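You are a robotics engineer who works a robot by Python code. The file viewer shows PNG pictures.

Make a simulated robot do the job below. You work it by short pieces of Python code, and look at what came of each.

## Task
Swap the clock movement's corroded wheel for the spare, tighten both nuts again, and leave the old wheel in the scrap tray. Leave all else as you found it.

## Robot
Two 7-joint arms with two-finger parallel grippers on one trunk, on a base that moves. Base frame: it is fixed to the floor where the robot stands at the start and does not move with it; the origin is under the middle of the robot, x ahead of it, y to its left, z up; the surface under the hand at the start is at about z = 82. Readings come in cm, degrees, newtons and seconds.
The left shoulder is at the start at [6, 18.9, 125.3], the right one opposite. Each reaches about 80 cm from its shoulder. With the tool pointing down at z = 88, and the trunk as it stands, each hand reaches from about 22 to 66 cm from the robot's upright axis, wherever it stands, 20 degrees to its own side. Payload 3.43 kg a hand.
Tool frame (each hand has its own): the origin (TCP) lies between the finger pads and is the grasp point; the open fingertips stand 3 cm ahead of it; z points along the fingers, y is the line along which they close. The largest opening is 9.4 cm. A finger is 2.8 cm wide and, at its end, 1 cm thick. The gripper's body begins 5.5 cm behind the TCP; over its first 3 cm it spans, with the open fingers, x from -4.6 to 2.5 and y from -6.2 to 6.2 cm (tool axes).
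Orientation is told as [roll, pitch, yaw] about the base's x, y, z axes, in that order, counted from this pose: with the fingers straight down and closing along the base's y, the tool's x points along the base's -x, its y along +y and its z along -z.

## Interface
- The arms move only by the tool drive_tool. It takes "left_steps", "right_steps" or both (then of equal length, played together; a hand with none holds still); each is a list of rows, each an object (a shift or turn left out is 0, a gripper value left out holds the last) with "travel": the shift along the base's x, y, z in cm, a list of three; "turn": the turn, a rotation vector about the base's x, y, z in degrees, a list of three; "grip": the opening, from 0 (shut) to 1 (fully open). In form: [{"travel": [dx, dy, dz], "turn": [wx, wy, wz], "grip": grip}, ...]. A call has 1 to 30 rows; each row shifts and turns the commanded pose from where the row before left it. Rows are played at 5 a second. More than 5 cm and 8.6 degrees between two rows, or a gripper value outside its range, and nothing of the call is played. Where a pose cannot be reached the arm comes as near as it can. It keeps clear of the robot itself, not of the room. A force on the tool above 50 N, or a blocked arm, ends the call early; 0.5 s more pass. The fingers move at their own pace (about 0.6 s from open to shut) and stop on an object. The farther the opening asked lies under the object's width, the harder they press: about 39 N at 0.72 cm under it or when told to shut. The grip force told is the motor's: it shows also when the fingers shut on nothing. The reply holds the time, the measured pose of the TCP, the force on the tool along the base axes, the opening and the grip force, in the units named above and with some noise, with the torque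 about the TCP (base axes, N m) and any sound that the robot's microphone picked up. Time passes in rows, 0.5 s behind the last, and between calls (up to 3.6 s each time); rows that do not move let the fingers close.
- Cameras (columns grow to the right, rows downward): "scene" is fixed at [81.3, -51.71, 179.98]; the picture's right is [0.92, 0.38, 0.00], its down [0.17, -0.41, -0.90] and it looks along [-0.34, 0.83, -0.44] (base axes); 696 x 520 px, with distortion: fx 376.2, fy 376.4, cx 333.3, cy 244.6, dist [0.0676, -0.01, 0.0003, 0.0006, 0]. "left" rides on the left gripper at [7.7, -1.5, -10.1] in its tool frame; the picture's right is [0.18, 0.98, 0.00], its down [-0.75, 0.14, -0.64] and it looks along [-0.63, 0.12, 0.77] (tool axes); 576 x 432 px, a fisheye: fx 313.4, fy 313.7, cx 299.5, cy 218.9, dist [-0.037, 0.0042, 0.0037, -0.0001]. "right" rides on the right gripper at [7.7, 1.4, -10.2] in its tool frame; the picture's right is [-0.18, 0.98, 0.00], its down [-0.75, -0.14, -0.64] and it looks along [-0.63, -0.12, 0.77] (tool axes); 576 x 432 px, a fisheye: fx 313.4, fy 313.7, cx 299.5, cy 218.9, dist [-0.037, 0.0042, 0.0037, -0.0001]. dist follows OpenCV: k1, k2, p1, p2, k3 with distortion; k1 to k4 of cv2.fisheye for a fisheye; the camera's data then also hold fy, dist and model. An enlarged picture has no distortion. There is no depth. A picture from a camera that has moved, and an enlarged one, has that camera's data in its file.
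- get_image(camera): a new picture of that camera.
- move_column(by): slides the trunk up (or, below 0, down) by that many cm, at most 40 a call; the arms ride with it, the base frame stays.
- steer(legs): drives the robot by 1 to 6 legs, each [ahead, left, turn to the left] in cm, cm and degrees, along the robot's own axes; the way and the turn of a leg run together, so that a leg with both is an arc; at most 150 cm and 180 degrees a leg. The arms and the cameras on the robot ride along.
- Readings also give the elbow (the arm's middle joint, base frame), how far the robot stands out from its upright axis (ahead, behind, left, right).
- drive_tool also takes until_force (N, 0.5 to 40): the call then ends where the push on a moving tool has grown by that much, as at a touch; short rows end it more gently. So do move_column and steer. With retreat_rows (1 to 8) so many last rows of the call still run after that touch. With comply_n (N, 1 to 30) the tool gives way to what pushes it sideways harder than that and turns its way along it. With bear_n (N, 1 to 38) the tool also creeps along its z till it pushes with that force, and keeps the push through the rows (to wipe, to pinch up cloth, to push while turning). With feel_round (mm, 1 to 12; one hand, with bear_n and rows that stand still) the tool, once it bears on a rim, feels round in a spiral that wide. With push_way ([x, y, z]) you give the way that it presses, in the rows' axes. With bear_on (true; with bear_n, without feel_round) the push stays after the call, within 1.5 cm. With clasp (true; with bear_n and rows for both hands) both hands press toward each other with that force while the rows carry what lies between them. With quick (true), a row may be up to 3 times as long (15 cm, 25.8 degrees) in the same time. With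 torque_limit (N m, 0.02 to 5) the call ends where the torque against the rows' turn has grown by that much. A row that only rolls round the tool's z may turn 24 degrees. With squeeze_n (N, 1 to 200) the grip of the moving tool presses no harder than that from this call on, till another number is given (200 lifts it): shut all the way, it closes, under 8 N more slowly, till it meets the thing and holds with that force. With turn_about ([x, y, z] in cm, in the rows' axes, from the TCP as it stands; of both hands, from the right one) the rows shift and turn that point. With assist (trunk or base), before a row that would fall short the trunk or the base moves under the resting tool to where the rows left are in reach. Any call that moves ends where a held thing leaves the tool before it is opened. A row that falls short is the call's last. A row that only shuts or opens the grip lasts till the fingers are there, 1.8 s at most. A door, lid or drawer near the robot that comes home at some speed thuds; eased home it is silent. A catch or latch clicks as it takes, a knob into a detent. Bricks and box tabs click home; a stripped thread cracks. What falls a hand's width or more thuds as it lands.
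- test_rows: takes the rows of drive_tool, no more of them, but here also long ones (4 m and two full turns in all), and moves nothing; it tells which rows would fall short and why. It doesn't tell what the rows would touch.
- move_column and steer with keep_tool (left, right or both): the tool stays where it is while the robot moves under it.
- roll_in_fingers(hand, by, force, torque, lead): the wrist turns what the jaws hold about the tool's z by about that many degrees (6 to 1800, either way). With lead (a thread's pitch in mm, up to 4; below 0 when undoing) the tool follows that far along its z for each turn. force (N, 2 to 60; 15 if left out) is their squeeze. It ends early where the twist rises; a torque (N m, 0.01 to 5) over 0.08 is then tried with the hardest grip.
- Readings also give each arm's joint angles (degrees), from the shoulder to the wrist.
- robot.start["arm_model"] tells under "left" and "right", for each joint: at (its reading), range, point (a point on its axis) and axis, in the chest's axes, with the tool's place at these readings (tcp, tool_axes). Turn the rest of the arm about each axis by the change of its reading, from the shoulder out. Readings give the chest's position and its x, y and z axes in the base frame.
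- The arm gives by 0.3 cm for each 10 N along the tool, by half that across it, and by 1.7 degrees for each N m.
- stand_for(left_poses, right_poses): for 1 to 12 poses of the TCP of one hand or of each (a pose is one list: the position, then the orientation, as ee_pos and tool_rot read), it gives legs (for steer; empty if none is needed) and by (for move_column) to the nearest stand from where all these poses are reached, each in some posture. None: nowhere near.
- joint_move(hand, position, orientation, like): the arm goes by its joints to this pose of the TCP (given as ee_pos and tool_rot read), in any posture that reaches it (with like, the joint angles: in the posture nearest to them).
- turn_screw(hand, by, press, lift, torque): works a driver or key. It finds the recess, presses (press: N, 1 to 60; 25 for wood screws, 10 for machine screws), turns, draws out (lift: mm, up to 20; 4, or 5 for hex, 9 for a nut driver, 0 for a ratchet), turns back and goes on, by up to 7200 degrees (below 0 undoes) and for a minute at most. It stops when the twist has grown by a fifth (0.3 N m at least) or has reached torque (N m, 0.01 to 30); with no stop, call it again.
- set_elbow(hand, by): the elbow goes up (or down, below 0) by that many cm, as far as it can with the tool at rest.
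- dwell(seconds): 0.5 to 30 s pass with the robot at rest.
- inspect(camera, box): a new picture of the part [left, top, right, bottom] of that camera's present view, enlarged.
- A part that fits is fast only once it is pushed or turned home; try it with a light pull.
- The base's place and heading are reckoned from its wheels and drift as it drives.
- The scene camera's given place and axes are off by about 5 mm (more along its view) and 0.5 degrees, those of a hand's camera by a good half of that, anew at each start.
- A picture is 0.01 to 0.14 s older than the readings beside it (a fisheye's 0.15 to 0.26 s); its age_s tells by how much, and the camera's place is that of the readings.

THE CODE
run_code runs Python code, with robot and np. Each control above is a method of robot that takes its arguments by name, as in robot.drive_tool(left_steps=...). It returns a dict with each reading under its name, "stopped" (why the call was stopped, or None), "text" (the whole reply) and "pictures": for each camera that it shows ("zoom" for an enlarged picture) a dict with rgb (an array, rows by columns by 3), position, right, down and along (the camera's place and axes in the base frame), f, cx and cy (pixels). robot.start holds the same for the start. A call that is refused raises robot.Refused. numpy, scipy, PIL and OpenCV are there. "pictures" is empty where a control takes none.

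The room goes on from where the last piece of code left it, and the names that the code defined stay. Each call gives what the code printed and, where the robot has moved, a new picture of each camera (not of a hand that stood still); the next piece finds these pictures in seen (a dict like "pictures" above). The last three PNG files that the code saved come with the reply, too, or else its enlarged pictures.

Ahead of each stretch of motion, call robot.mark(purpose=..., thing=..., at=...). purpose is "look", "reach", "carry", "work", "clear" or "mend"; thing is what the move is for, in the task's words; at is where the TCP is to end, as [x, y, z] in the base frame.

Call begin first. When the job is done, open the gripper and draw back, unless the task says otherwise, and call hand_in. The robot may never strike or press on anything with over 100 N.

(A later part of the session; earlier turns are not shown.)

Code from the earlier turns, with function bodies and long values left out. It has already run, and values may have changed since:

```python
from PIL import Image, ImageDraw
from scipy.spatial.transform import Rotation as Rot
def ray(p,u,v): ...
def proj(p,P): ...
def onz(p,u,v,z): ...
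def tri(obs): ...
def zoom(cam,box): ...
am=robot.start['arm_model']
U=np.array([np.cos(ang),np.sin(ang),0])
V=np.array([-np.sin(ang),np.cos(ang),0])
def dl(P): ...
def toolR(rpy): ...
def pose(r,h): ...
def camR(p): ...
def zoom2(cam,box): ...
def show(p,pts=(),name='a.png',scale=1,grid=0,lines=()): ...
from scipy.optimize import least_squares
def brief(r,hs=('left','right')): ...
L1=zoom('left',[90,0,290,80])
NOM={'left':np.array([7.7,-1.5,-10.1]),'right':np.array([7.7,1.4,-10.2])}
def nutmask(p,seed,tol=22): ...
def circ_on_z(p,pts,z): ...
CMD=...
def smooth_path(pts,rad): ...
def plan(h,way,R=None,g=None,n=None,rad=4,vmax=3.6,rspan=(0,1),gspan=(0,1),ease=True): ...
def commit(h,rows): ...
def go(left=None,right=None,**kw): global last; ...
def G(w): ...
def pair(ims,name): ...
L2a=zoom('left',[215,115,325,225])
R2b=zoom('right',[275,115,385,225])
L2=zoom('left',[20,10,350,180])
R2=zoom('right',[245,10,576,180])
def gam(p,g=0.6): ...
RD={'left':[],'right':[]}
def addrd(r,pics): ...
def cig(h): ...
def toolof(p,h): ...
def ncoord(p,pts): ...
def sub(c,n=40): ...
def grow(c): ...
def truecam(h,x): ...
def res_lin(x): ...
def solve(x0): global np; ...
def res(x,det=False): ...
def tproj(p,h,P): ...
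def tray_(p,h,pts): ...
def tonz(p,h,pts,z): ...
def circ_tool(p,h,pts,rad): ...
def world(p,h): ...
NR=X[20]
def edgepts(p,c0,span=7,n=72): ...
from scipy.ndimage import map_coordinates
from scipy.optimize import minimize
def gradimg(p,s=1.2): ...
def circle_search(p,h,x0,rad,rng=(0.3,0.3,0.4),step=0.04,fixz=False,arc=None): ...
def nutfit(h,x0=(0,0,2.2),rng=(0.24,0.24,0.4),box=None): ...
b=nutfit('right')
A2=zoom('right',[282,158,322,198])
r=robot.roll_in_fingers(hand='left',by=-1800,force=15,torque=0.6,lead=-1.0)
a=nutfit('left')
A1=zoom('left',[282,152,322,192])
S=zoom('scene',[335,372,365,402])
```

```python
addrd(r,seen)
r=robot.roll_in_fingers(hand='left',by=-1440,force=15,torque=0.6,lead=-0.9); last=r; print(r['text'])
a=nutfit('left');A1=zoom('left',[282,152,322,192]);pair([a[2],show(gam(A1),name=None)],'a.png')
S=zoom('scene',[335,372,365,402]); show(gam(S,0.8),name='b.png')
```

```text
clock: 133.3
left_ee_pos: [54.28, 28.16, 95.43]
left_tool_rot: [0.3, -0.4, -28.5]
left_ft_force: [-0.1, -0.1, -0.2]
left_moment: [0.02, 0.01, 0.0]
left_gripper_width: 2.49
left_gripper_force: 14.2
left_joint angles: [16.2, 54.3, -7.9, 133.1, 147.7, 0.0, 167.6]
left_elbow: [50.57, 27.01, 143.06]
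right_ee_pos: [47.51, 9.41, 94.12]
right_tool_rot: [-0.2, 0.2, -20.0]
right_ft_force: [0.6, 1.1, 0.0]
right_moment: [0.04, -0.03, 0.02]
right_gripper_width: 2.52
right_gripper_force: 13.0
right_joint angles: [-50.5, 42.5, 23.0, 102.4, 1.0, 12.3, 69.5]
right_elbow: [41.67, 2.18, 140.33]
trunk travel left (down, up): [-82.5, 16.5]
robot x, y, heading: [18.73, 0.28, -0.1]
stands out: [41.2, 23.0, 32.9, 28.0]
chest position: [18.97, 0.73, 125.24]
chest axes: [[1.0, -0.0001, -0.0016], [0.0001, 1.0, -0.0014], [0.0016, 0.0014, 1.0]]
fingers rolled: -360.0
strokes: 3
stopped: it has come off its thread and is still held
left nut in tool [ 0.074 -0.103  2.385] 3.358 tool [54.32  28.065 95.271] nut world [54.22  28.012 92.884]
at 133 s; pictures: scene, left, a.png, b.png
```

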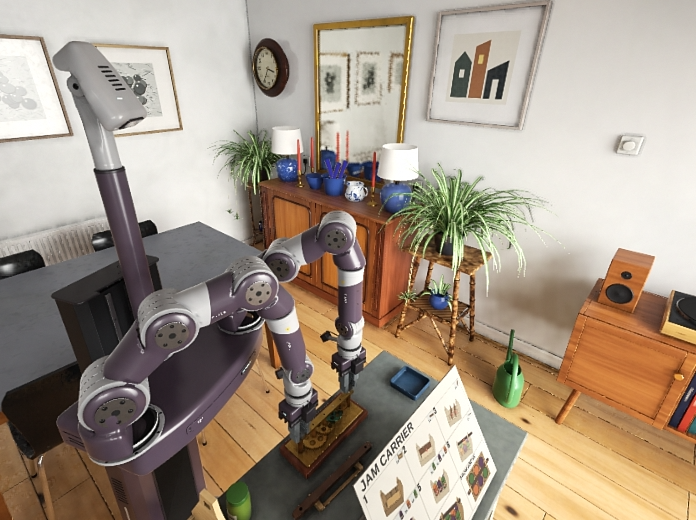

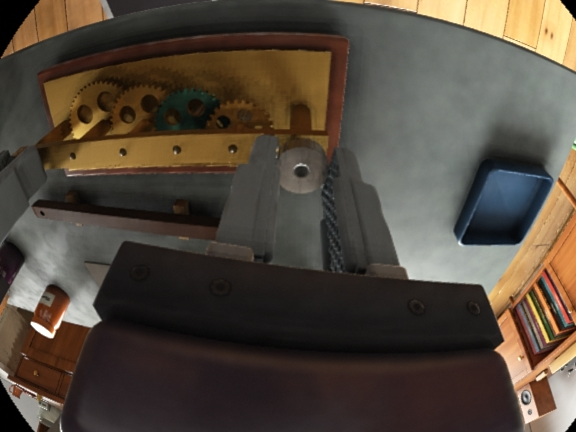

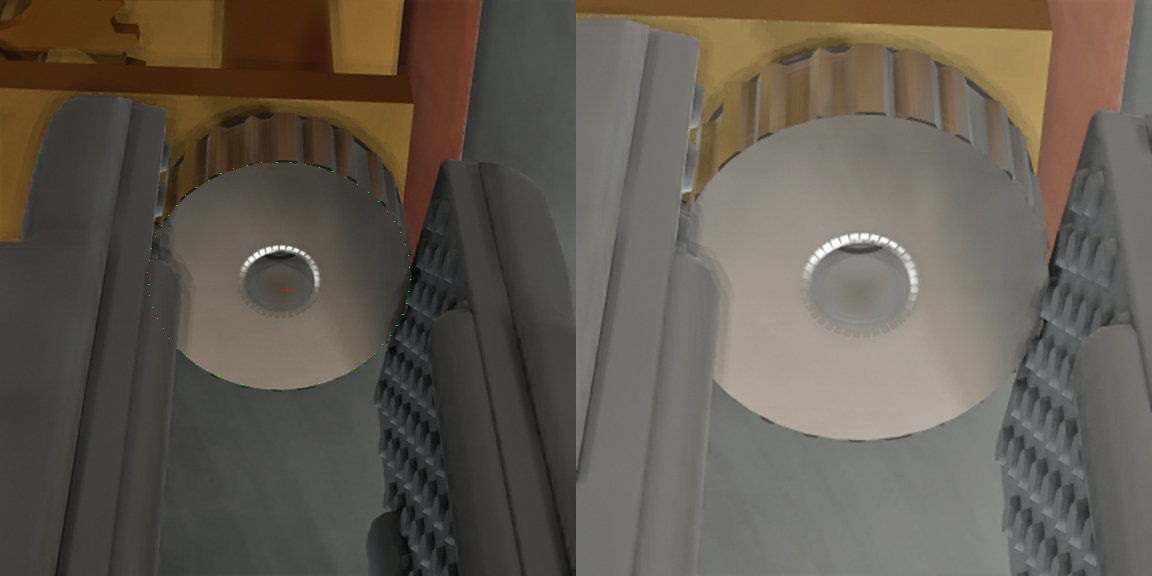

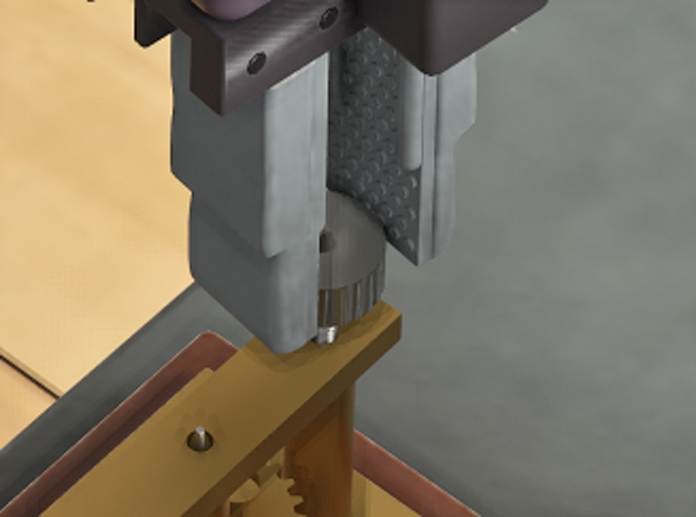

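```python
addrd(r,seen)
def DL(d,l,z): return d*U+l*V+np.array([0,0,z])
def sync(h,r):
    CMD[h]['p']=np.array(r[h+'_ee_pos'],float); CMD[h]['R']=toolR([0,0,r[h+'_tool_rot'][2]]); CMD[h]['g']=r[h+'_gripper_width']/9.4
sync('left',r); CMD['left']['g']=0
Lw=world(zoom('left',[230,0,576,300]),'left'); 
def ring(d,l,rad=1.3,z=82): 
    th=np.linspace(0,2*np.pi,20); return [DL(d+rad*np.cos(a),l+rad*np.sin(a),z) for a in th]
show(Lw,[],'a.png',lines=[list(map(tuple,proj(Lw,ring(39,63)))),list(map(tuple,proj(Lw,[DL(35,54,82),DL(57.5,54,82),DL(57.5,56,82),DL(35,56,82),DL(35,54,82)])))])
def withturn(rows,total,span=(0,1)):
    n=len(rows); i0=int(round(span[0]*n)); i1=int(round(span[1]*n)); w=np.zeros(n); w[i0:i1]=1
    if i1-i0>4: w[i0]=w[i1-1]=0.5
    w/=w.sum()
    for k,x in enumerate(rows): x['turn']=[0,0,float(total*w[k])]
    return rows
p0=CMD['left']['p']; NB=DL(39,63,0)
for tot in (-171.5,-141.5):
    rows=withturn(plan('left',[p0+[0,0,2.5],NB+[0,0,97],NB+[0,0,88]],n=26,rad=4),tot,(0.08,1))
    print(tot,robot.test_rows(left_steps=rows)['text'])
```

```text
-171.5 left hand would fall short: row 3, 5, 6, 7, 8, 9, 10, 11, 12, 13, 14, 15, 16, 17, 21 (row 3: joint 5 at its end (1 is at the shoulder); short by 0.6 cm and 4.0 degrees; another posture of the arm reaches the last pose; with assist the robot looks for a place from which the rows are in reach)
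-141.5 left hand would fall short: row 3, 5, 6, 7, 8, 9, 10, 11, 12, 13, 14, 15, 16, 18 (row 3: joint 5 at its end (1 is at the shoulder); short by 0.6 cm and 3.0 degrees; another posture of the arm reaches the last pose; with assist the robot looks for a place from which the rows are in reach)
at 133 s; pictures: scene, a.png
```

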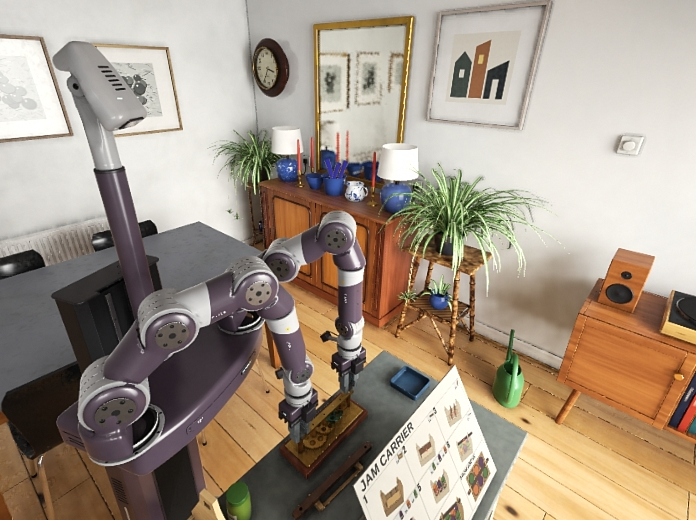

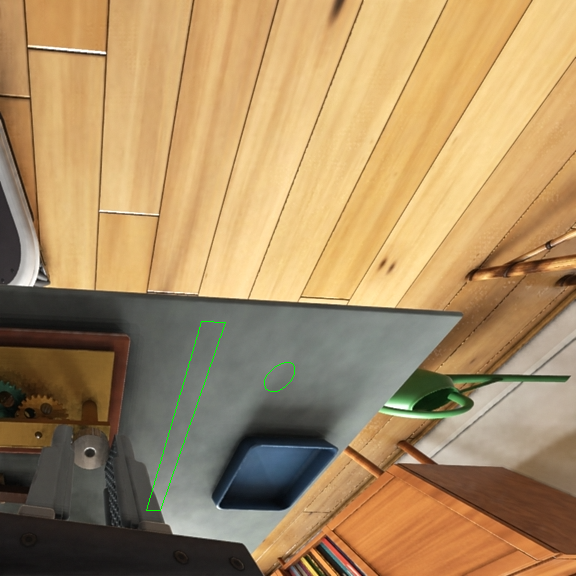

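```python
def fk(h,q,r=None,alljoints=False):
    m=am[h]; T=np.eye(4); pts=[]
    for a0,p,ax,qi in zip(m['at'],m['point'],m['axis'],q):
        ax=np.array(ax)/np.linalg.norm(ax); Rm=Rot.from_rotvec(ax*np.radians(qi-a0)).as_matrix(); A=np.eye(4);A[:3,:3]=Rm;A[:3,3]=np.array(p)-Rm@p
        pts.append((T@np.r_[p,1])[:3]); T=T@A
    r=r or last; C=np.array(r['chest axes']).T; c=np.array(r['chest position'])
    P_=c+C@(T@np.r_[m['tcp'],1])[:3]; R=C@T[:3,:3]@np.array(m['tool_axes']).T
    return (P_,R,[c+C@x for x in pts]) if alljoints else (P_,R)
def ik(h,P_,R,q0):
    q0=np.array(q0,float); lo,hi=np.array(am[h]['range']).T
    def f(q):
        p,Rm=fk(h,q); return np.r_[p-P_,Rot.from_matrix(Rm@R.T).as_rotvec(degrees=True)*0.5,(q-q0)*0.002]
    s=least_squares(f,np.clip(q0,lo+.1,hi-.1),bounds=(lo,hi)); return s.x,np.linalg.norm(s.fun[:6])
q=np.array(r['left_joint angles']); print(fk('left',q))
for dz in (2,3,4): print(dz,robot.test_rows(left_steps=[{'travel':[0,0,dz/2]}]*2)['text'])
qa,e=ik('left',p0+[0,0,3],CMD['left']['R'],q); print(qa,e)
qb,e=ik('left',NB+[0,0,92],toolR([0,0,70]),[38,45,20,95,0,20,32]); print(qb,e)
for s_ in np.linspace(0,1,9):
    p,Rm=fk('left',qa+(qb-qa)*s_); print(dl(p),'tip',dl(p+Rm@[0,0,3.4]),'cam',dl(p+Rm@NOM['left']),np.degrees(np.arccos(-Rm[2,2])).round(1))
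```

```text
(array([54.191, 28.021, 95.463]), array([[-0.879,  0.477,  0.009],
       [ 0.477,  0.879,  0.002],
       [-0.007,  0.006, -1.   ]]))
2 left hand would fall short: row 1 (row 1: the arm can't take that pose from this posture; short by 0.9 cm and 0.0 degrees; another posture of the arm reaches the last pose; with assist the robot looks for a place from which the rows are in reach)
3 left hand would fall short: row 1, 2 (row 1: the arm can't take that pose from this posture; short by 1.4 cm and 0.0 degrees; another posture of the arm reaches the last pose; with assist the robot looks for a place from which the rows are in reach)
4 left hand would fall short: row 1, 2 (row 1: the arm can't take that pose from this posture; short by 1.9 cm and 0.0 degrees; another posture of the arm reaches the last pose; with assist the robot looks for a place from which the rows are in reach)
[ 15.663  50.925 -12.273 136.987 164.     -4.007 151.796] 0.622778758501991
[38.286 54.221 17.751 85.551 -0.065 22.465 31.776] 0.00023076338961293752
[41.262 44.943 98.316] tip [41.249 45.013 94.916] cam [ 33.463  44.391 108.436] 1.2
[43.474 48.324 97.631] tip [43.741 48.566 94.25 ] cam [ 35.91   51.559 107.422] 6.1
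[45.437 51.076 97.058] tip [45.98  51.379 93.716] cam [ 40.263  57.168 107.042] 10.5
[46.813 53.219 96.49 ] tip [47.576 53.479 93.186] cam [ 45.298  60.214 107.087] 13.7
[47.323 54.911 95.814] tip [48.2   55.056 92.532] cam [ 49.489  60.514 107.104] 15.1
[46.784 56.421 94.964] tip [47.64  56.427 91.674] cam [ 51.479  58.768 106.626] 14.6
[45.141 58.074 93.955] tip [45.832 57.975 90.627] cam [ 50.492  56.333 105.439] 11.9
[42.476 60.187 92.899] tip [42.871 60.07  89.524] cam [ 46.559  54.765 103.738] 6.9
code33:20: RuntimeWarning: invalid value encountered in arccos
  p,Rm=fk('left',qa+(qb-qa)*s_); print(dl(p),'tip',dl(p+Rm@[0,0,3.4]),'cam',dl(p+Rm@NOM['left']),np.degrees(np.arccos(-Rm[2,2])).round(1))
[39. 63. 92.] tip [39.  63.  88.6] cam [ 40.5  55.3 102.1] nan
at 133 s; pictures: scene
```

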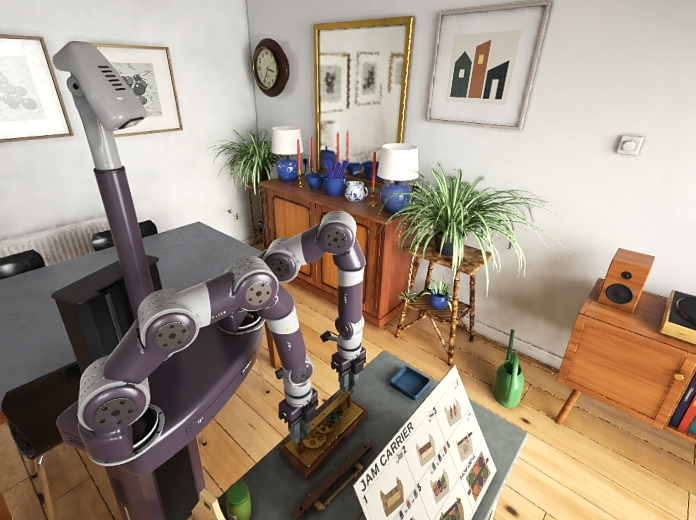

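```python
axl=np.array([0.28,-0.96,0])
for a in (2,3,4,5):
    rows=[{'travel':[0,0,1.0],'turn':(axl*a/3).tolist()}]*3
    print(a,robot.test_rows(left_steps=rows)['text'])
```

```text
2 every row is in reach
3 every row is in reach
4 every row is in reach
5 every row is in reach
at 133 s; pictures: scene
```

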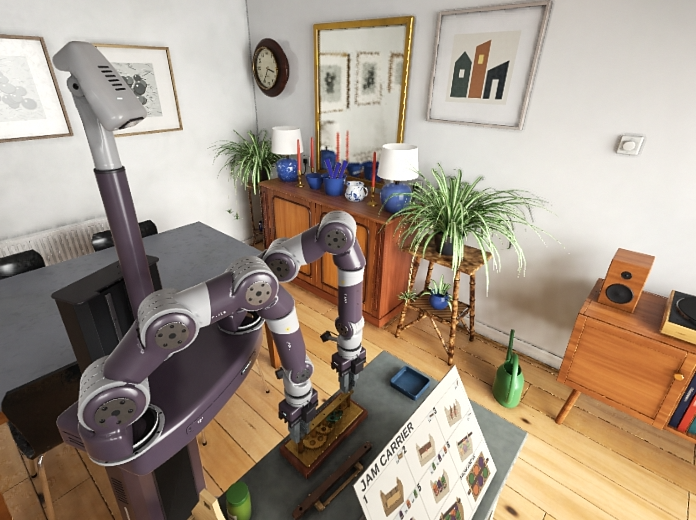

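```python
robot.mark(purpose='carry',thing='the left nut',at=(NB+[0,0,85.4]).tolist())
rows=[{'travel':[0,0,1.0],'turn':(axl*0.9).tolist()},{'travel':[0,0,1.3],'turn':(axl*1.2).tolist()},{'travel':[0,0.5,1.0],'turn':(axl*1.0).tolist()}]
r=go(rows)
assert not r['stopped'] and r['left_ee_pos'][2]>98
r=robot.joint_move(hand='left',position=(NB+[0,0,91]).tolist(),orientation=[0,0,70],like=qb.tolist()); last=r; print(r['text'])
CMD['left'].update(p=NB+[0,0,91],R=toolR([0,0,70]))
a=nutfit('left',(0.07,-0.1,2.38)); a[2].save('a.png')
```

```text
left cmd [54.28 28.66 98.73]
t 134.4 stopped: None
left [54.24, 28.61, 98.66] [2.4, -2.5, -28.5] F [0.2, 0.3, -0.4] M [0.03, -0.06, 0.01] w 2.49 14.1
left joints allow a turn about the tool's z of: [360.0, -20.0]
Traceback (most recent call last):
  File "code35", line 6, in <module>
    r=robot.joint_move(hand='left',position=(NB+[0,0,91]).tolist(),orientation=[0,0,70],like=qb.tolist()); last=r; print(r['text'])
Refused: it found no way there; nothing moved
at 134 s; pictures: scene, left
```

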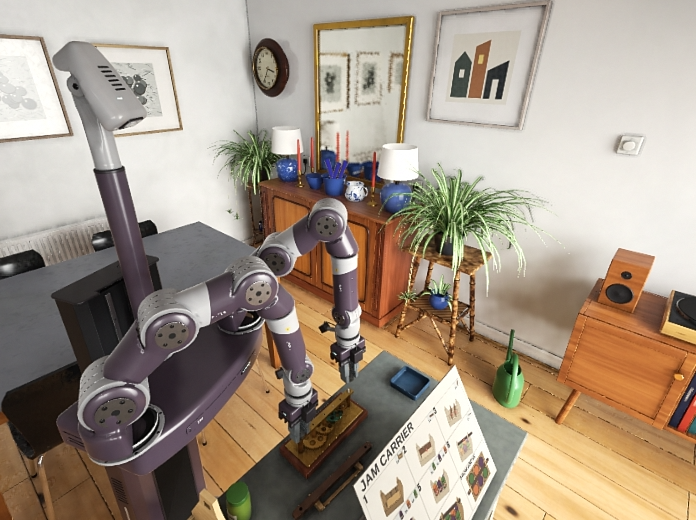

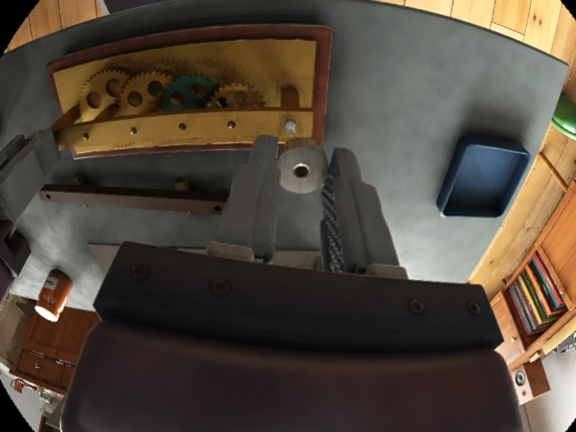

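```python
r=last; print(r['left_joint angles'])
p0=CMD['left']['p'].copy(); Rcur=CMD['left']['R'].copy()
def roll_rows(R,deg,n):
    ax=R[:,2]; return [{'turn':(ax*deg/n).tolist()} for _ in range(n)]
for deg in (120,170,260):
    rows=roll_rows(Rcur,deg,int(np.ceil(deg/23)))
    Rn=Rot.from_rotvec(Rcur[:,2]*deg,degrees=True).as_matrix()@Rcur
    CMD['left']['R']=Rn
    rest=plan('left',[NB+[0,0,97],NB+[0,0,88]],toolR([0,0,-28.5-deg]),n=12)
    CMD['left']['R']=Rcur
    print(deg,robot.test_rows(left_steps=rows+rest)['text'])
for tilt in (0,5,10,15):
    rest=plan('left',[NB+[0,0,97],NB+[0,0,88]],Rot.from_rotvec(axl*tilt,degrees=True).as_matrix()@toolR([0,0,-28.5]),n=12)
    print('tilt',tilt,robot.test_rows(left_steps=rest)['text'])
```

```text
[17.2, 47.4, -7.4, 136.8, 147.6, 0.3, 166.6]
120 left hand would fall short: row 8, 9, 10, 11, 12 (row 8: joint 7 at its end (1 is at the shoulder); short by 0.8 cm and 0.0 degrees; another posture of the arm reaches the last pose; with assist the robot looks for a place from which the rows are in reach)
170 every row is in reach
260 every row is in reach
tilt 0 left hand would fall short: row 2, 3, 4, 5, 6, 7 (row 2: joint 7 at its end (1 is at the shoulder); short by 1.4 cm and 0.0 degrees; another posture of the arm reaches the last pose; with assist the robot looks for a place from which the rows are in reach)
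tilt 5 left hand would fall short: row 2, 3, 4, 5, 6, 7 (row 2: joint 7 at its end (1 is at the shoulder); short by 1.2 cm and 0.0 degrees; another posture of the arm reaches the last pose; with assist the robot looks for a place from which the rows are in reach)
tilt 10 left hand would fall short: row 2, 3, 4, 5, 6, 7 (row 2: joint 7 at its end (1 is at the shoulder); short by 0.7 cm and 0.0 degrees; another posture of the arm reaches the last pose; with assist the robot looks for a place from which the rows are in reach)
tilt 15 left hand would fall short: row 3, 4, 5, 6, 7 (row 3: joint 7 at its end (1 is at the shoulder); short by 1.3 cm and 0.0 degrees; another posture of the arm reaches the last pose; with assist the robot looks for a place from which the rows are in reach)
at 134 s; pictures: scene
```

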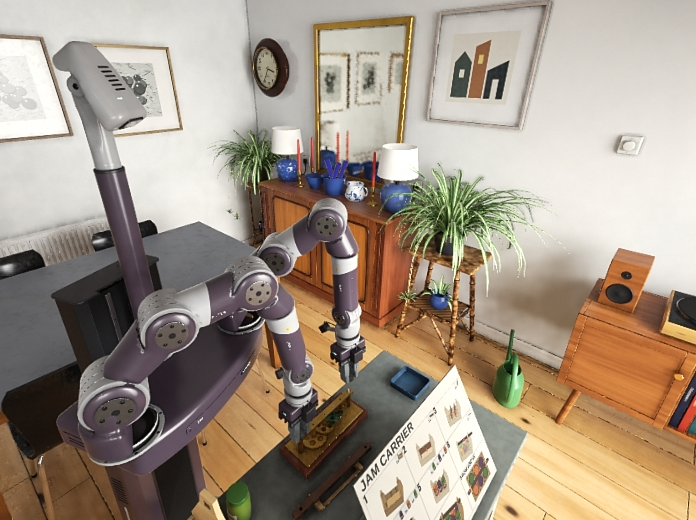

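```python
def rows_from(h,poses,grips=None):
    p,R=CMD[h]['p'],CMD[h]['R']; rows=[]
    for i,(P_,Rn) in enumerate(poses):
        w={'travel':(np.array(P_)-p).tolist(),'turn':Rot.from_matrix(Rn@R.T).as_rotvec(degrees=True).tolist()}
        if grips is not None and grips[i] is not None: w['grip']=float(grips[i])
        rows.append(w); p,R=np.array(P_),Rn
    return rows
SH=np.array([24.8,19.6,0]); rad0=np.linalg.norm((p0-SH)[:2]); a0=np.arctan2(p0[1]-SH[1],p0[0]-SH[0]); a1=np.arctan2(NB[1]-SH[1],NB[0]-SH[0]); rad1=np.linalg.norm((NB-SH)[:2])
def build(n1,n2,tot):
    poses=[]; n=n1+n2
    for i in range(1,n+1):
        f=min(1,i/(n1+3)); f=f*f*(3-2*f); a=a0+(a1-a0)*f
        g=max(0,(i-n1)/n2); g=g*g*(3-2*g)
        rr_=rad0+(rad1-rad0)*min(1,g*1.15); z=p0[2]-1.0*f+(87.5-p0[2]+1.0)*g
        tilt=3.2*(1-g); ax=np.array([np.sin(a),-np.cos(a),0])
        poses.append((SH+[rr_*np.cos(a),rr_*np.sin(a),z],Rot.from_rotvec(ax*tilt,degrees=True).as_matrix()@toolR([0,0,-28.5-tot*i/n])))
    return rows_from('left',poses)
for n1,n2,tot in ((20,10,250),(18,10,235),(16,10,215)):
    rows=build(n1,n2,tot); print(n1,max(np.linalg.norm(w['turn']) for w in rows),max(np.linalg.norm(w['travel']) for w in rows),robot.test_rows(left_steps=rows)['text'])
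```

```text
20 8.346756607604933 2.4939257926384713 left hand would fall short: row 22, 24, 25, 26, 27, 28 (row 22: the arm can't take that pose from this posture; short by 0.6 cm and 3.0 degrees; another posture of the arm reaches the last pose; with assist the robot looks for a place from which the rows are in reach)
18 8.406185030666995 2.4939257926384713 left hand would fall short: row 20, 22, 23, 24, 25, 26 (row 20: the arm can't take that pose from this posture; short by 0.8 cm and 5.0 degrees; another posture of the arm reaches the last pose; with assist the robot looks for a place from which the rows are in reach)
16 8.282758296657214 2.4939257926384713 left hand would fall short: row 18 (row 18: the arm can't take that pose from this posture; short by 0.8 cm and 5.0 degrees; another posture of the arm reaches the last pose; with assist the robot looks for a place from which the rows are in reach)
at 134 s; pictures: scene
```

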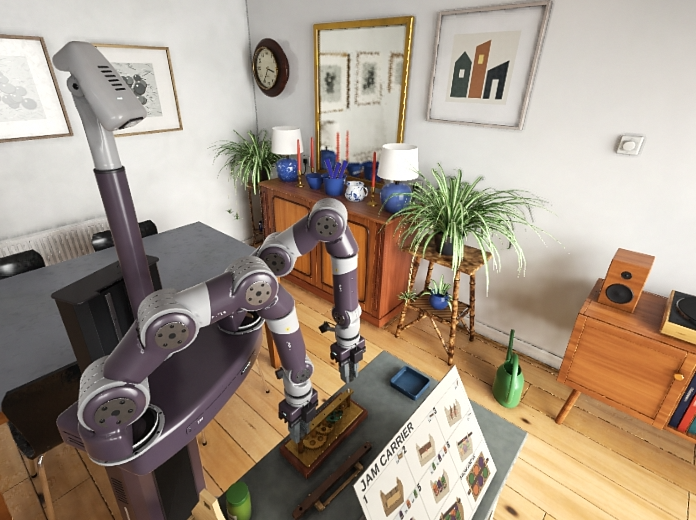

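```python
def variant(deg,n2):
    rows=roll_rows(Rcur,deg,int(np.ceil(deg/23.5)))
    CMD['left']['R']=Rot.from_rotvec(Rcur[:,2]*deg,degrees=True).as_matrix()@Rcur
    rest=plan('left',[NB+[0,0,97],NB+[0,0,87.5]],toolR([0,0,70]),n=n2,rad=7)
    CMD['left']['R']=Rcur
    return rows+rest
for deg,n2 in ((164,16),(187,13),(210,11)):
    rows=variant(deg,n2); print(deg,len(rows),max(np.linalg.norm(w['turn']) for w in rows[-n2:]),robot.test_rows(left_steps=rows)['text'])
```

```text
164 23 8.12806379626379 every row is in reach
187 21 7.646679176684266 every row is in reach
210 20 6.252952670022266 every row is in reach
at 134 s; pictures: scene
```

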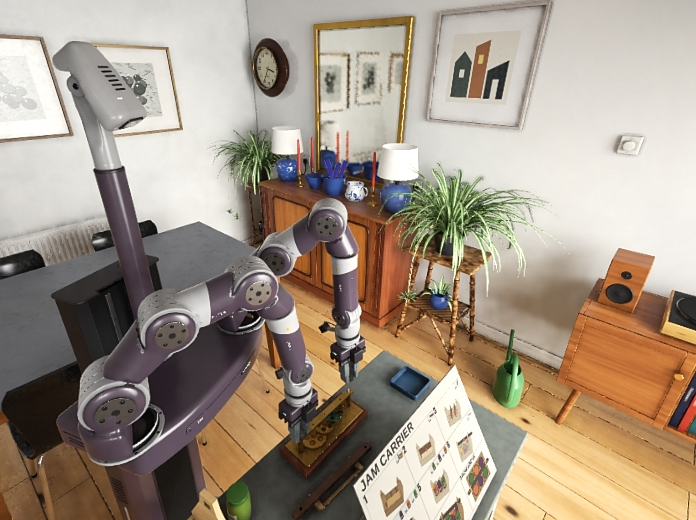

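```python
rows=variant(164,16)
r=go(rows); print(r['left_joint angles'])
assert not r['stopped']
r=go([{'travel':[0,0,-0.8]},{'travel':[0,0,-0.5]}]+[{'travel':[0,0,-0.2]}]*9,until_force=2.5)
a=nutfit('left',(0.07,-0.1,2.38)); a[2].save('a.png')
```

```text
left cmd [55.9  36.21 97.85]
t 137.7 stopped: stopped in row 15 (left hand): the held thing left the tool; the commanded pose is now the measured one
left [55.9, 36.21, 97.85] [-1.3, 1.4, 136.9] F [0.6, 0.6, 0.1] M [0.02, -0.04, -0.01] w 1.03 0.1
left joints allow a turn about the tool's z of: [280.0, -70.0]
heard: thud
stopped in row 15 (left hand): the held thing left the tool; the commanded pose is now the measured one
[28.6, 54.0, -13.2, 127.5, 5.3, 9.8, 103.3]
Traceback (most recent call last):
  File "code39", line 4, in <module>
    assert not r['stopped']
           ^^^^^^^^^^^^^^^^
AssertionError
at 138 s; pictures: scene, left
```

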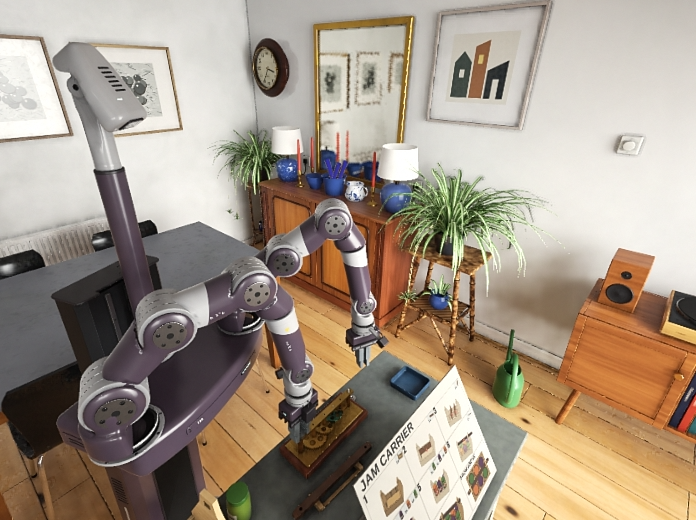

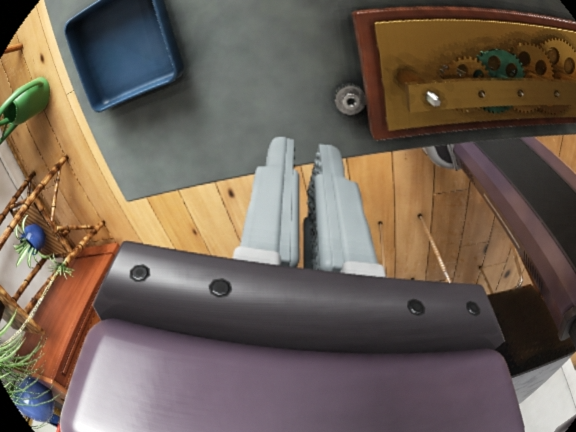

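```python
addrd(r,seen); print(r['text'])
Ld=zoom('left',[315,65,385,135]); Ld2=zoom('left',[330,0,576,160]); S=zoom('scene',[330,365,390,425])
pair([show(gam(Ld,0.8),name=None),show(Ld2,name=None)],'a.png'); show(gam(S,0.8),name='b.png')
```

```text
clock: 137.7
left_ee_pos: [55.9, 36.21, 97.85]
left_tool_rot: [-1.3, 1.4, 136.9]
left_ft_force: [0.6, 0.6, 0.1]
left_moment: [0.02, -0.04, -0.01]
left_gripper_width: 1.03
left_gripper_force: 0.1
left_joint angles: [28.6, 54.0, -13.2, 127.5, 5.3, 9.8, 103.3]
left_elbow: [47.16, 31.78, 144.34]
right_ee_pos: [47.51, 9.41, 94.12]
right_tool_rot: [-0.2, 0.5, -20.0]
right_ft_force: [1.3, 1.0, 0.1]
right_moment: [0.03, 0.01, 0.03]
right_gripper_width: 2.52
right_gripper_force: 12.9
right_joint angles: [-50.5, 41.1, 25.1, 101.1, 1.1, 12.9, 69.4]
right_elbow: [41.51, 1.88, 140.68]
left joints allow a turn about the tool's z of: [280.0, -70.0]
trunk travel left (down, up): [-82.4, 16.6]
robot x, y, heading: [18.73, 0.28, -0.1]
stands out: [46.2, 23.0, 40.8, 28.0]
chest position: [18.88, 0.84, 125.0]
chest axes: [[1.0, 0.0, -0.0014], [0.0, 1.0, -0.0012], [0.0014, 0.0012, 1.0]]
heard: thud
stopped in row 15 (left hand): the held thing left the tool; the commanded pose is now the measured one
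at 138 s; pictures: a.png, b.png
```

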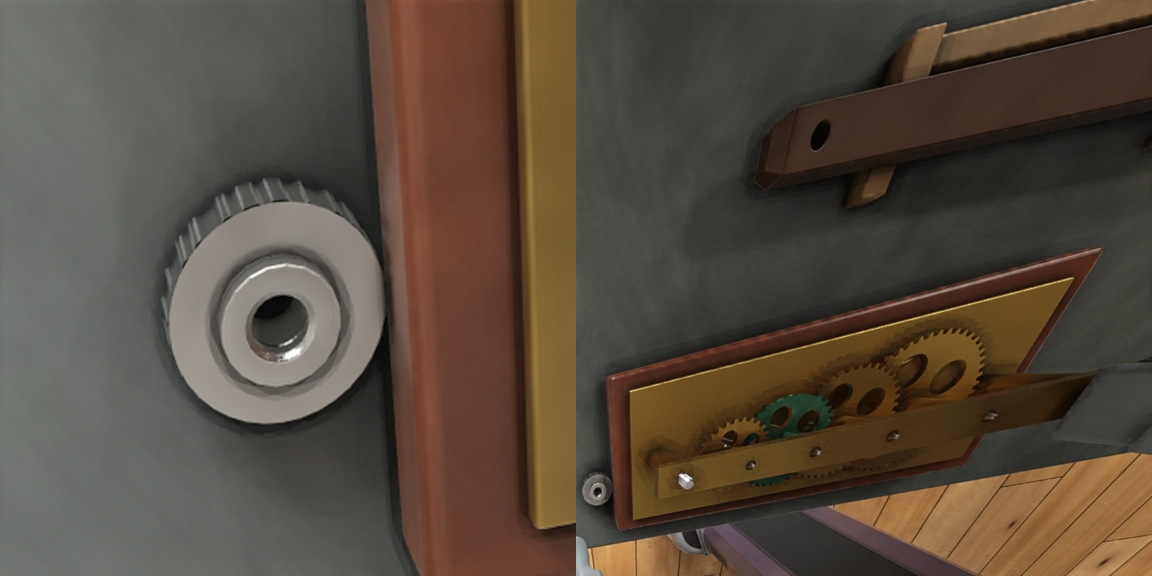

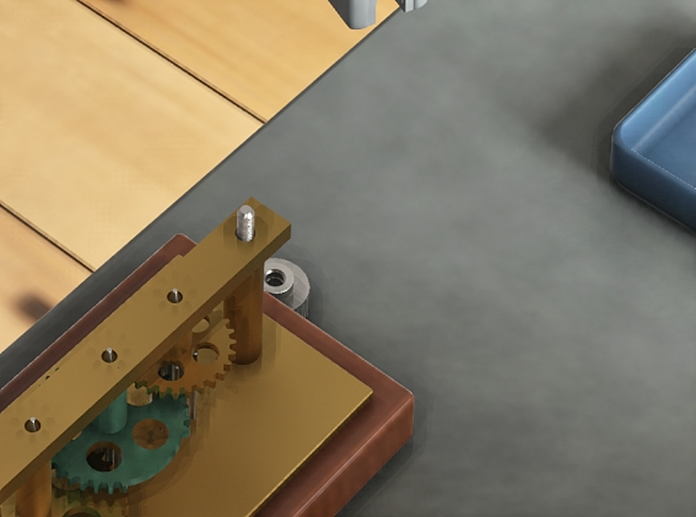

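```python
Ldw=world(Ld,'left'); t,R=toolof(Ld,'left')
P0=onz(Ldw,277,313,83.0); print('guess',P0,dl(P0))
def wcircle(pw,x0,rad,rng=0.15,step=0.03,fixz=True,arc=None,freer=False):
    th=np.linspace(0,2*np.pi,120,endpoint=False) if arc is None else np.radians(np.linspace(*arc,120))
    def pts(x,rr): return proj(pw,np.c_[x[0]+rr*np.cos(th),x[1]+rr*np.sin(th),np.full(len(th),x[2])])
    def mk(s):
        gx,gy=gradimg(pw,s)
        def sc(x,rr):
            q=pts(x,rr); t=np.gradient(q,axis=0); n=np.c_[t[:,1],-t[:,0]]; n/=np.linalg.norm(n,axis=1)[:,None]
            v=np.stack([map_coordinates(gx[...,k],[q[:,1],q[:,0]],order=1)*n[:,0]+map_coordinates(gy[...,k],[q[:,1],q[:,0]],order=1)*n[:,1] for k in range(3)],1)
            return -np.mean(np.sqrt(np.linalg.norm(v,axis=1)))
        return sc
    x0=np.array(x0,float); dv=(x0-pw['position']); dv=dv/dv[2]; sc=mk(2.5)
    cand=[x0+[a,b,0] for a in np.arange(-rng,rng+1e-6,step) for b in np.arange(-rng,rng+1e-6,step)]
    v=[sc(x,rad) for x in cand]; sc=mk(1.0); best=None
    for i in np.argsort(v)[:3]:
        c=cand[i]
        if freer: f=lambda y:sc(c+[y[0],y[1],0],rad+y[2]*0.1)
        elif fixz: f=lambda y:sc(c+[y[0],y[1],0],rad)+y[2]**2
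        else: f=lambda y:sc(c+[y[0],y[1],0]+dv*y[2],rad)
        s=minimize(f,np.zeros(3),method='Nelder-Mead',options=dict(initial_simplex=np.r_[np.zeros((1,3)),np.diag([.02,.02,.2])],xatol=1e-3))
        s.c=c+[s.x[0],s.x[1],0]+(dv*s.x[2] if not(fixz or freer) else 0); s.r=rad+(s.x[2]*0.1 if freer else 0)
        if best is None or s.fun<best.fun: best=s
    return best.c,best.r,-best.fun,pts(best.c,best.r)
c1,_,e,q1=wcircle(Ldw,P0,NR,fixz=False); print('head face',c1,dl(c1),e)
for dz in (0.2,0.3,0.4,0.5):
    c2,r2,e,q2=wcircle(Ldw,onz(Ldw,281,325,c1[2]+dz),0.7,freer=True); print(dz,c2-c1,r2,e)
im=show(Ldw,[],None); d=ImageDraw.Draw(im)
for u,v in np.r_[q1[::2],q2[::2]]: d.point((u,v),fill=(0,255,0))
im.save('a.png')
# base corner / plate corner by triangulation with earlier views
L1w=world(L1,'left');L2w=world(L2,'left');R2w=world(R2,'right');Ld2w=world(Ld2,'left');L2aw=world(L2a,'left')
print('base far-left corner',tri([(Ld2w,34,378),(L2aw,540,272),(L1w,455,438)]))
print('base near-left corner',tri([(Ld2w,42,527),(L2w,570,373),(R2w,355,296)]))
print('plate near-left',tri([(Ld2w,57,518),(L2w,556,385),(R2w,338,317)]))
print('hole4',tri([(Ld2w,175.5,465.5),(L2aw,141,59),(L1w,250,164)]))
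print('hole1',tri([(Ld2w,414,416),(world(R2b,'right'),553,64)]))
```

```text
guess [54.084 33.022 83.   ] [39.528 49.529 83.   ]
head face [54.129 33.035 83.22 ] [39.566 49.556 83.22 ] 6.2541930647149915
0.2 [-0.057  0.006  0.2  ] 0.6981543608402327 5.609046189226411
0.3 [-0.024  0.003  0.3  ] 0.6954256904863035 5.609095749200007
0.4 [0.009 0.    0.4  ] 0.6925625356620214 5.6091090105890125
0.5 [ 0.042 -0.002  0.5  ] 0.6897732034517978 5.6090882790976915
base far-left corner (array([60.517, 29.057, 84.026]), [0.03, 0.04, 0.07])
base near-left corner (array([50.291, 32.867, 83.915]), [0.17, 0.2, 0.18])
plate near-left (array([50.8  , 31.462, 84.681]), [0.12, 0.1, 0.12])
hole4 (array([53.151, 24.715, 90.448]), [0.08, 0.11, 0.18])
hole1 (array([49.183, 14.127, 90.483]), [0.03, 0.03])
at 138 s; pictures: a.png
```

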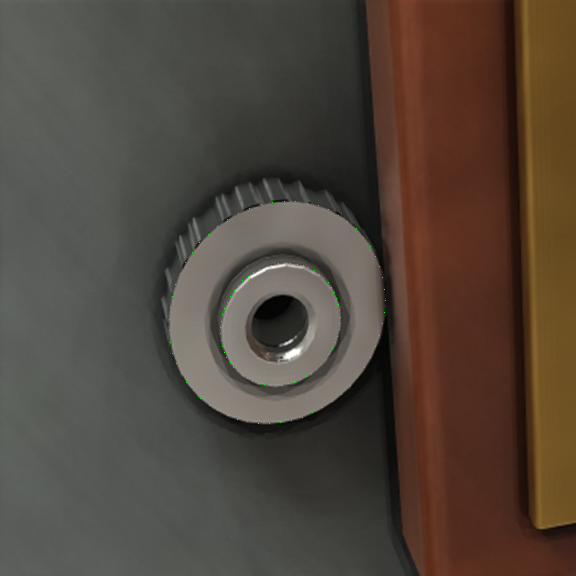

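```python
NUTB=c1.copy()
robot.mark(purpose='work',thing='the right nut (undo)',at=[47.5,9.5,94.6])
r=robot.roll_in_fingers(hand='right',by=-1800,force=18,torque=0.6,lead=-0.6); last=r; print(r['text']); addrd(r,{'right':robot.get_image(camera='right')['pictures']['right']})
a=nutfit('right',(0,0,2.0));A1=zoom('right',[282,158,322,198]);pair([a[2],show(gam(A1),name=None)],'a.png')
```

```text
clock: 209.4
left_ee_pos: [55.95, 36.24, 97.81]
left_tool_rot: [-1.0, 1.4, 136.9]
left_ft_force: [-1.1, 0.9, -0.2]
left_mean force: [0.13, -0.07, 0.3]
left_moment: [0.01, 0.01, 0.05]
left_gripper_width: 0.02
left_gripper_force: 18.9
left_joint angles: [28.5, 54.1, -13.2, 127.3, 5.1, 10.2, 103.5]
left_elbow: [47.35, 31.8, 144.42]
right_ee_pos: [47.66, 9.38, 94.42]
right_tool_rot: [0.5, -0.9, -159.2]
right_ft_force: [-0.1, 0.3, 0.0]
right_mean force: [-0.44, 0.57, 0.19]
right_moment: [0.0, 0.01, -0.03]
right_gripper_width: 3.91
right_gripper_force: 0.0
right_joint angles: [-50.4, 34.8, 36.2, 92.8, 0.3, 17.0, -150.6]
right_elbow: [40.59, 1.23, 139.89]
trunk travel left (down, up): [-82.4, 16.6]
robot x, y, heading: [18.73, 0.28, -0.1]
stands out: [46.3, 23.0, 40.9, 27.9]
chest position: [18.88, 0.87, 125.0]
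chest axes: [[1.0, -0.0001, -0.0014], [0.0001, 1.0, -0.0015], [0.0014, 0.0015, 1.0]]
fingers rolled: -1120.0
strokes: 7
right nut in tool [ 0.041 -0.076  2.246] 3.677 tool [47.419  9.572 94.492] nut world [47.4    9.628 92.245]
at 209 s; pictures: scene, right, left, a.png
```

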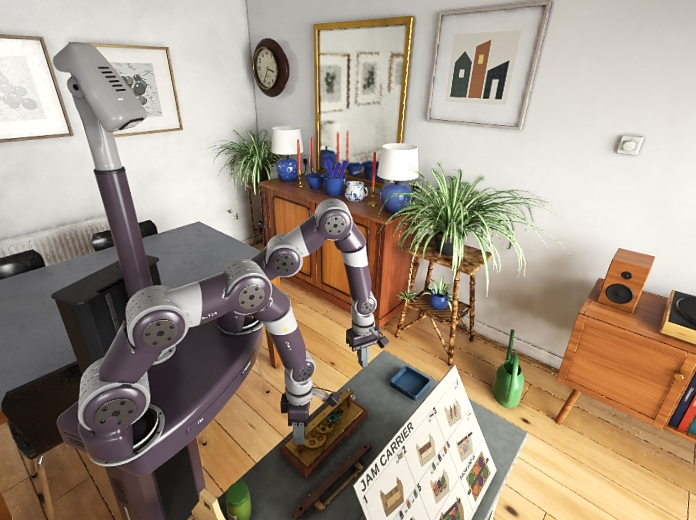

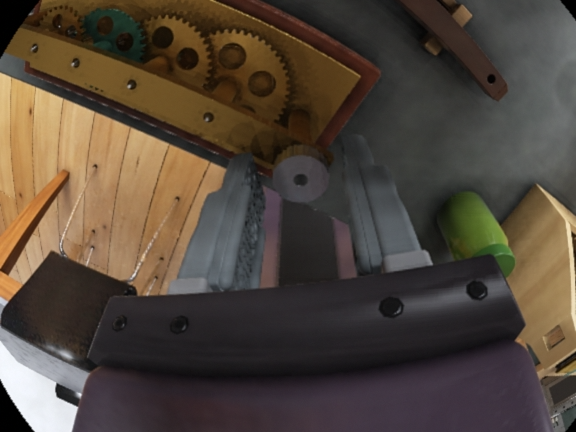

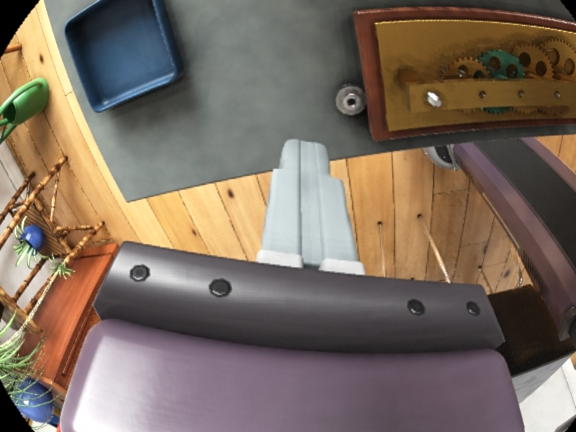

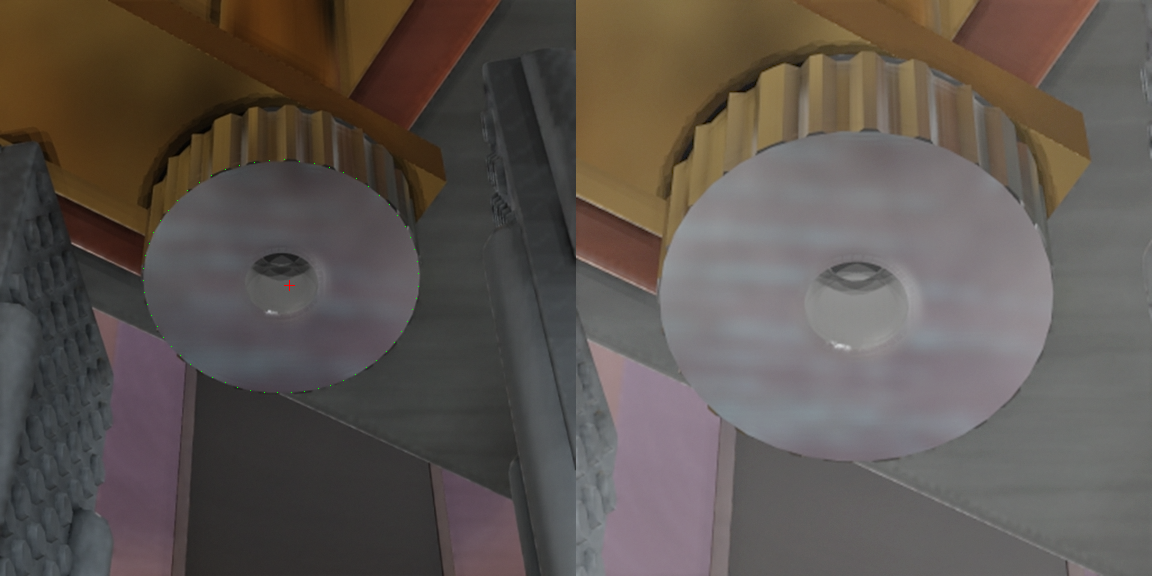

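```python
sync('right',r); CMD['right']['R']=toolR(r['right_tool_rot'])
d=CMD['right']['R']@np.array([0.03,-0.05,0.32])
r=go(right=[{'travel':d.tolist()}])
r=robot.roll_in_fingers(hand='right',by=-1440,force=22,torque=0.6,lead=-0.7); last=r; print(r['text']); addrd(r,{'right':robot.get_image(camera='right')['pictures']['right']})
a=nutfit('right',(0,0,2.0));A1=zoom('right',[282,158,322,198]);pair([a[2],show(gam(A1),name=None)],'a.png')
```

```text
right cmd [47.667  9.433 94.099]
t 210.1 stopped: None
right [47.7, 9.52, 94.12] [0.5, -0.9, -159.2] F [0.1, 0.7, -0.5] M [-0.01, 0.0, -0.01] w 3.91 0.0
right joints allow a turn about the tool's z of: [320.0, -20.0]
clock: 280.6
left_ee_pos: [55.95, 36.25, 97.81]
left_tool_rot: [-1.0, 1.4, 136.9]
left_ft_force: [0.0, 0.6, 0.5]
left_moment: [0.0, -0.01, 0.0]
left_gripper_width: 0.02
left_gripper_force: 18.6
left_joint angles: [28.5, 54.1, -13.2, 127.3, 5.1, 10.2, 103.5]
left_elbow: [47.35, 31.8, 144.42]
right_ee_pos: [47.49, 9.54, 95.04]
right_tool_rot: [0.8, -0.5, 167.3]
right_ft_force: [-0.4, 0.4, -1.1]
right_moment: [-0.04, 0.02, 0.01]
right_gripper_width: 2.47
right_gripper_force: 38.6
right_joint angles: [-50.8, 32.9, 37.6, 92.5, -0.1, 17.8, -116.6]
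right_elbow: [40.35, 0.81, 140.35]
trunk travel left (down, up): [-82.4, 16.6]
robot x, y, heading: [18.73, 0.28, -0.1]
stands out: [46.3, 23.0, 40.9, 27.9]
chest position: [18.88, 0.88, 125.0]
chest axes: [[1.0, -0.0001, -0.0014], [0.0001, 1.0, -0.0015], [0.0014, 0.0015, 1.0]]
fingers rolled: -686.0
strokes: 8
stopped: it has come off its thread and is still held
right nut in tool [ 0.119 -0.025  2.155] 3.045 tool [47.067  9.696 95.09 ] nut world [47.166  9.669 92.935]
at 281 s; pictures: scene, right, a.png
```

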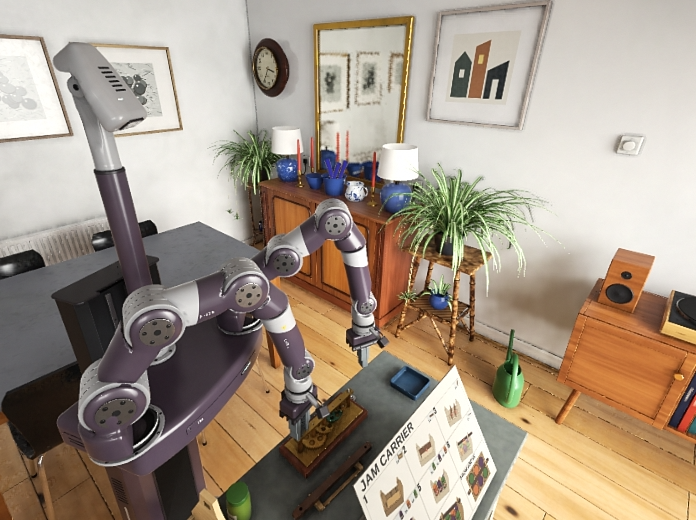

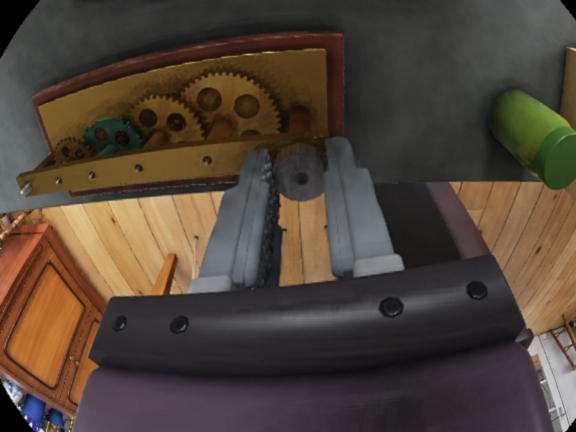

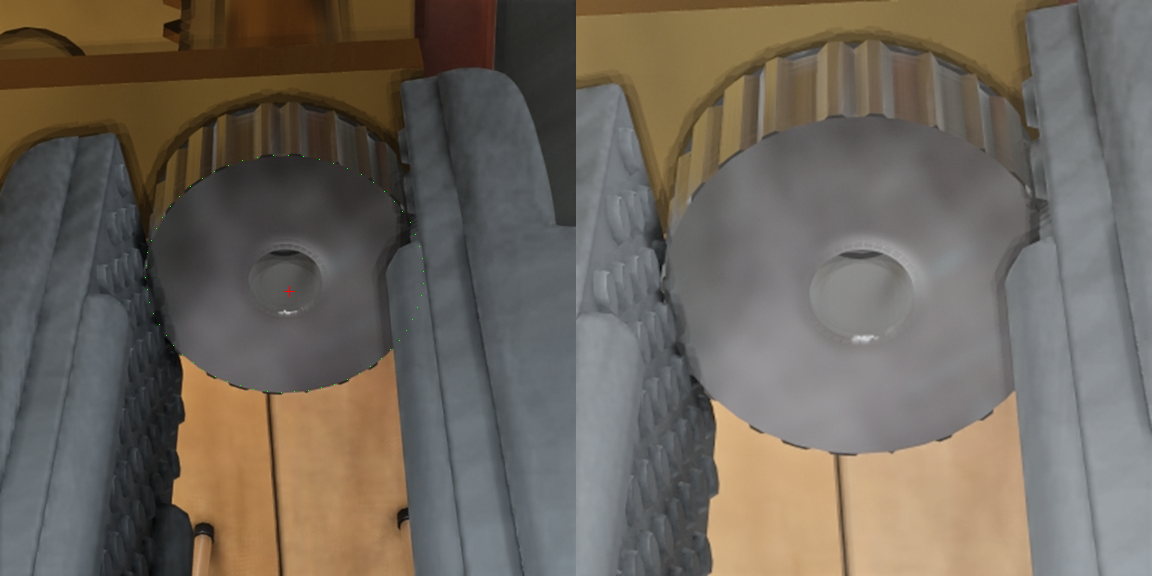

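```python
CMD['right'].update(p=np.array(r['right_ee_pos']),R=toolR(r['right_tool_rot']),g=0)
CMD['left'].update(p=np.array(r['left_ee_pos']),R=toolR(r['left_tool_rot']),g=0)
NA=DL(37.5,15.5,0); pr=CMD['right']['p']
robot.mark(purpose='carry',thing='the right nut',at=(NA+[0,0,85.6]).tolist())
r=go(right=[{'travel':[0,0,0.5]},{'travel':[0,0,1.0]}],squeeze_n=30)
rr=plan('right',[CMD['right']['p']+[0,0,1.0],NA+[0,0,96.5],NA+[0,0,86.8]],toolR([0,0,160]),n=14,rad=4)
lr=plan('left',[[50.85,18.87,97.8]],toolR([0,0,70]),G(3.8),n=14,gspan=(0,0.5))
tt=robot.test_rows(left_steps=lr,right_steps=rr)['text']; print(tt)
if tt.startswith('every'):
    r=go(lr,rr); print(r['left_joint angles'],r['right_joint angles'])
```

```text
right cmd [47.49  9.54 96.54]
t 281.4 stopped: None
right [47.51, 9.45, 96.59] [0.7, -0.5, 167.3] F [0.6, -0.7, -0.5] M [-0.01, -0.02, 0.0] w 2.47 39.2
right joints allow a turn about the tool's z of: [280.0, -50.0]
every row is in reach
left cmd [50.85 18.87 97.8 ]
right cmd [40.54   1.739 86.8  ]
t 284.8 stopped: None
left [51.04, 18.67, 97.78] [0.1, 0.2, 70.5] F [0.2, -0.3, 0.4] M [0.0, 0.0, 0.01] w 3.8 0.0
right [40.36, 1.73, 86.84] [0.1, 0.1, 160.1] F [-0.2, -0.4, -0.3] M [-0.03, -0.01, 0.03] w 2.47 39.4
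left joints allow a turn about the tool's z of: [360.0, -260.0]
right joints allow a turn about the tool's z of: [360.0, -60.0]
[-1.6, 41.5, 4.2, 137.8, -2.5, -3.6, 74.6] [-52.1, 36.3, 53.2, 98.0, 1.5, -7.5, -109.5]
at 285 s; pictures: scene, right, left
```

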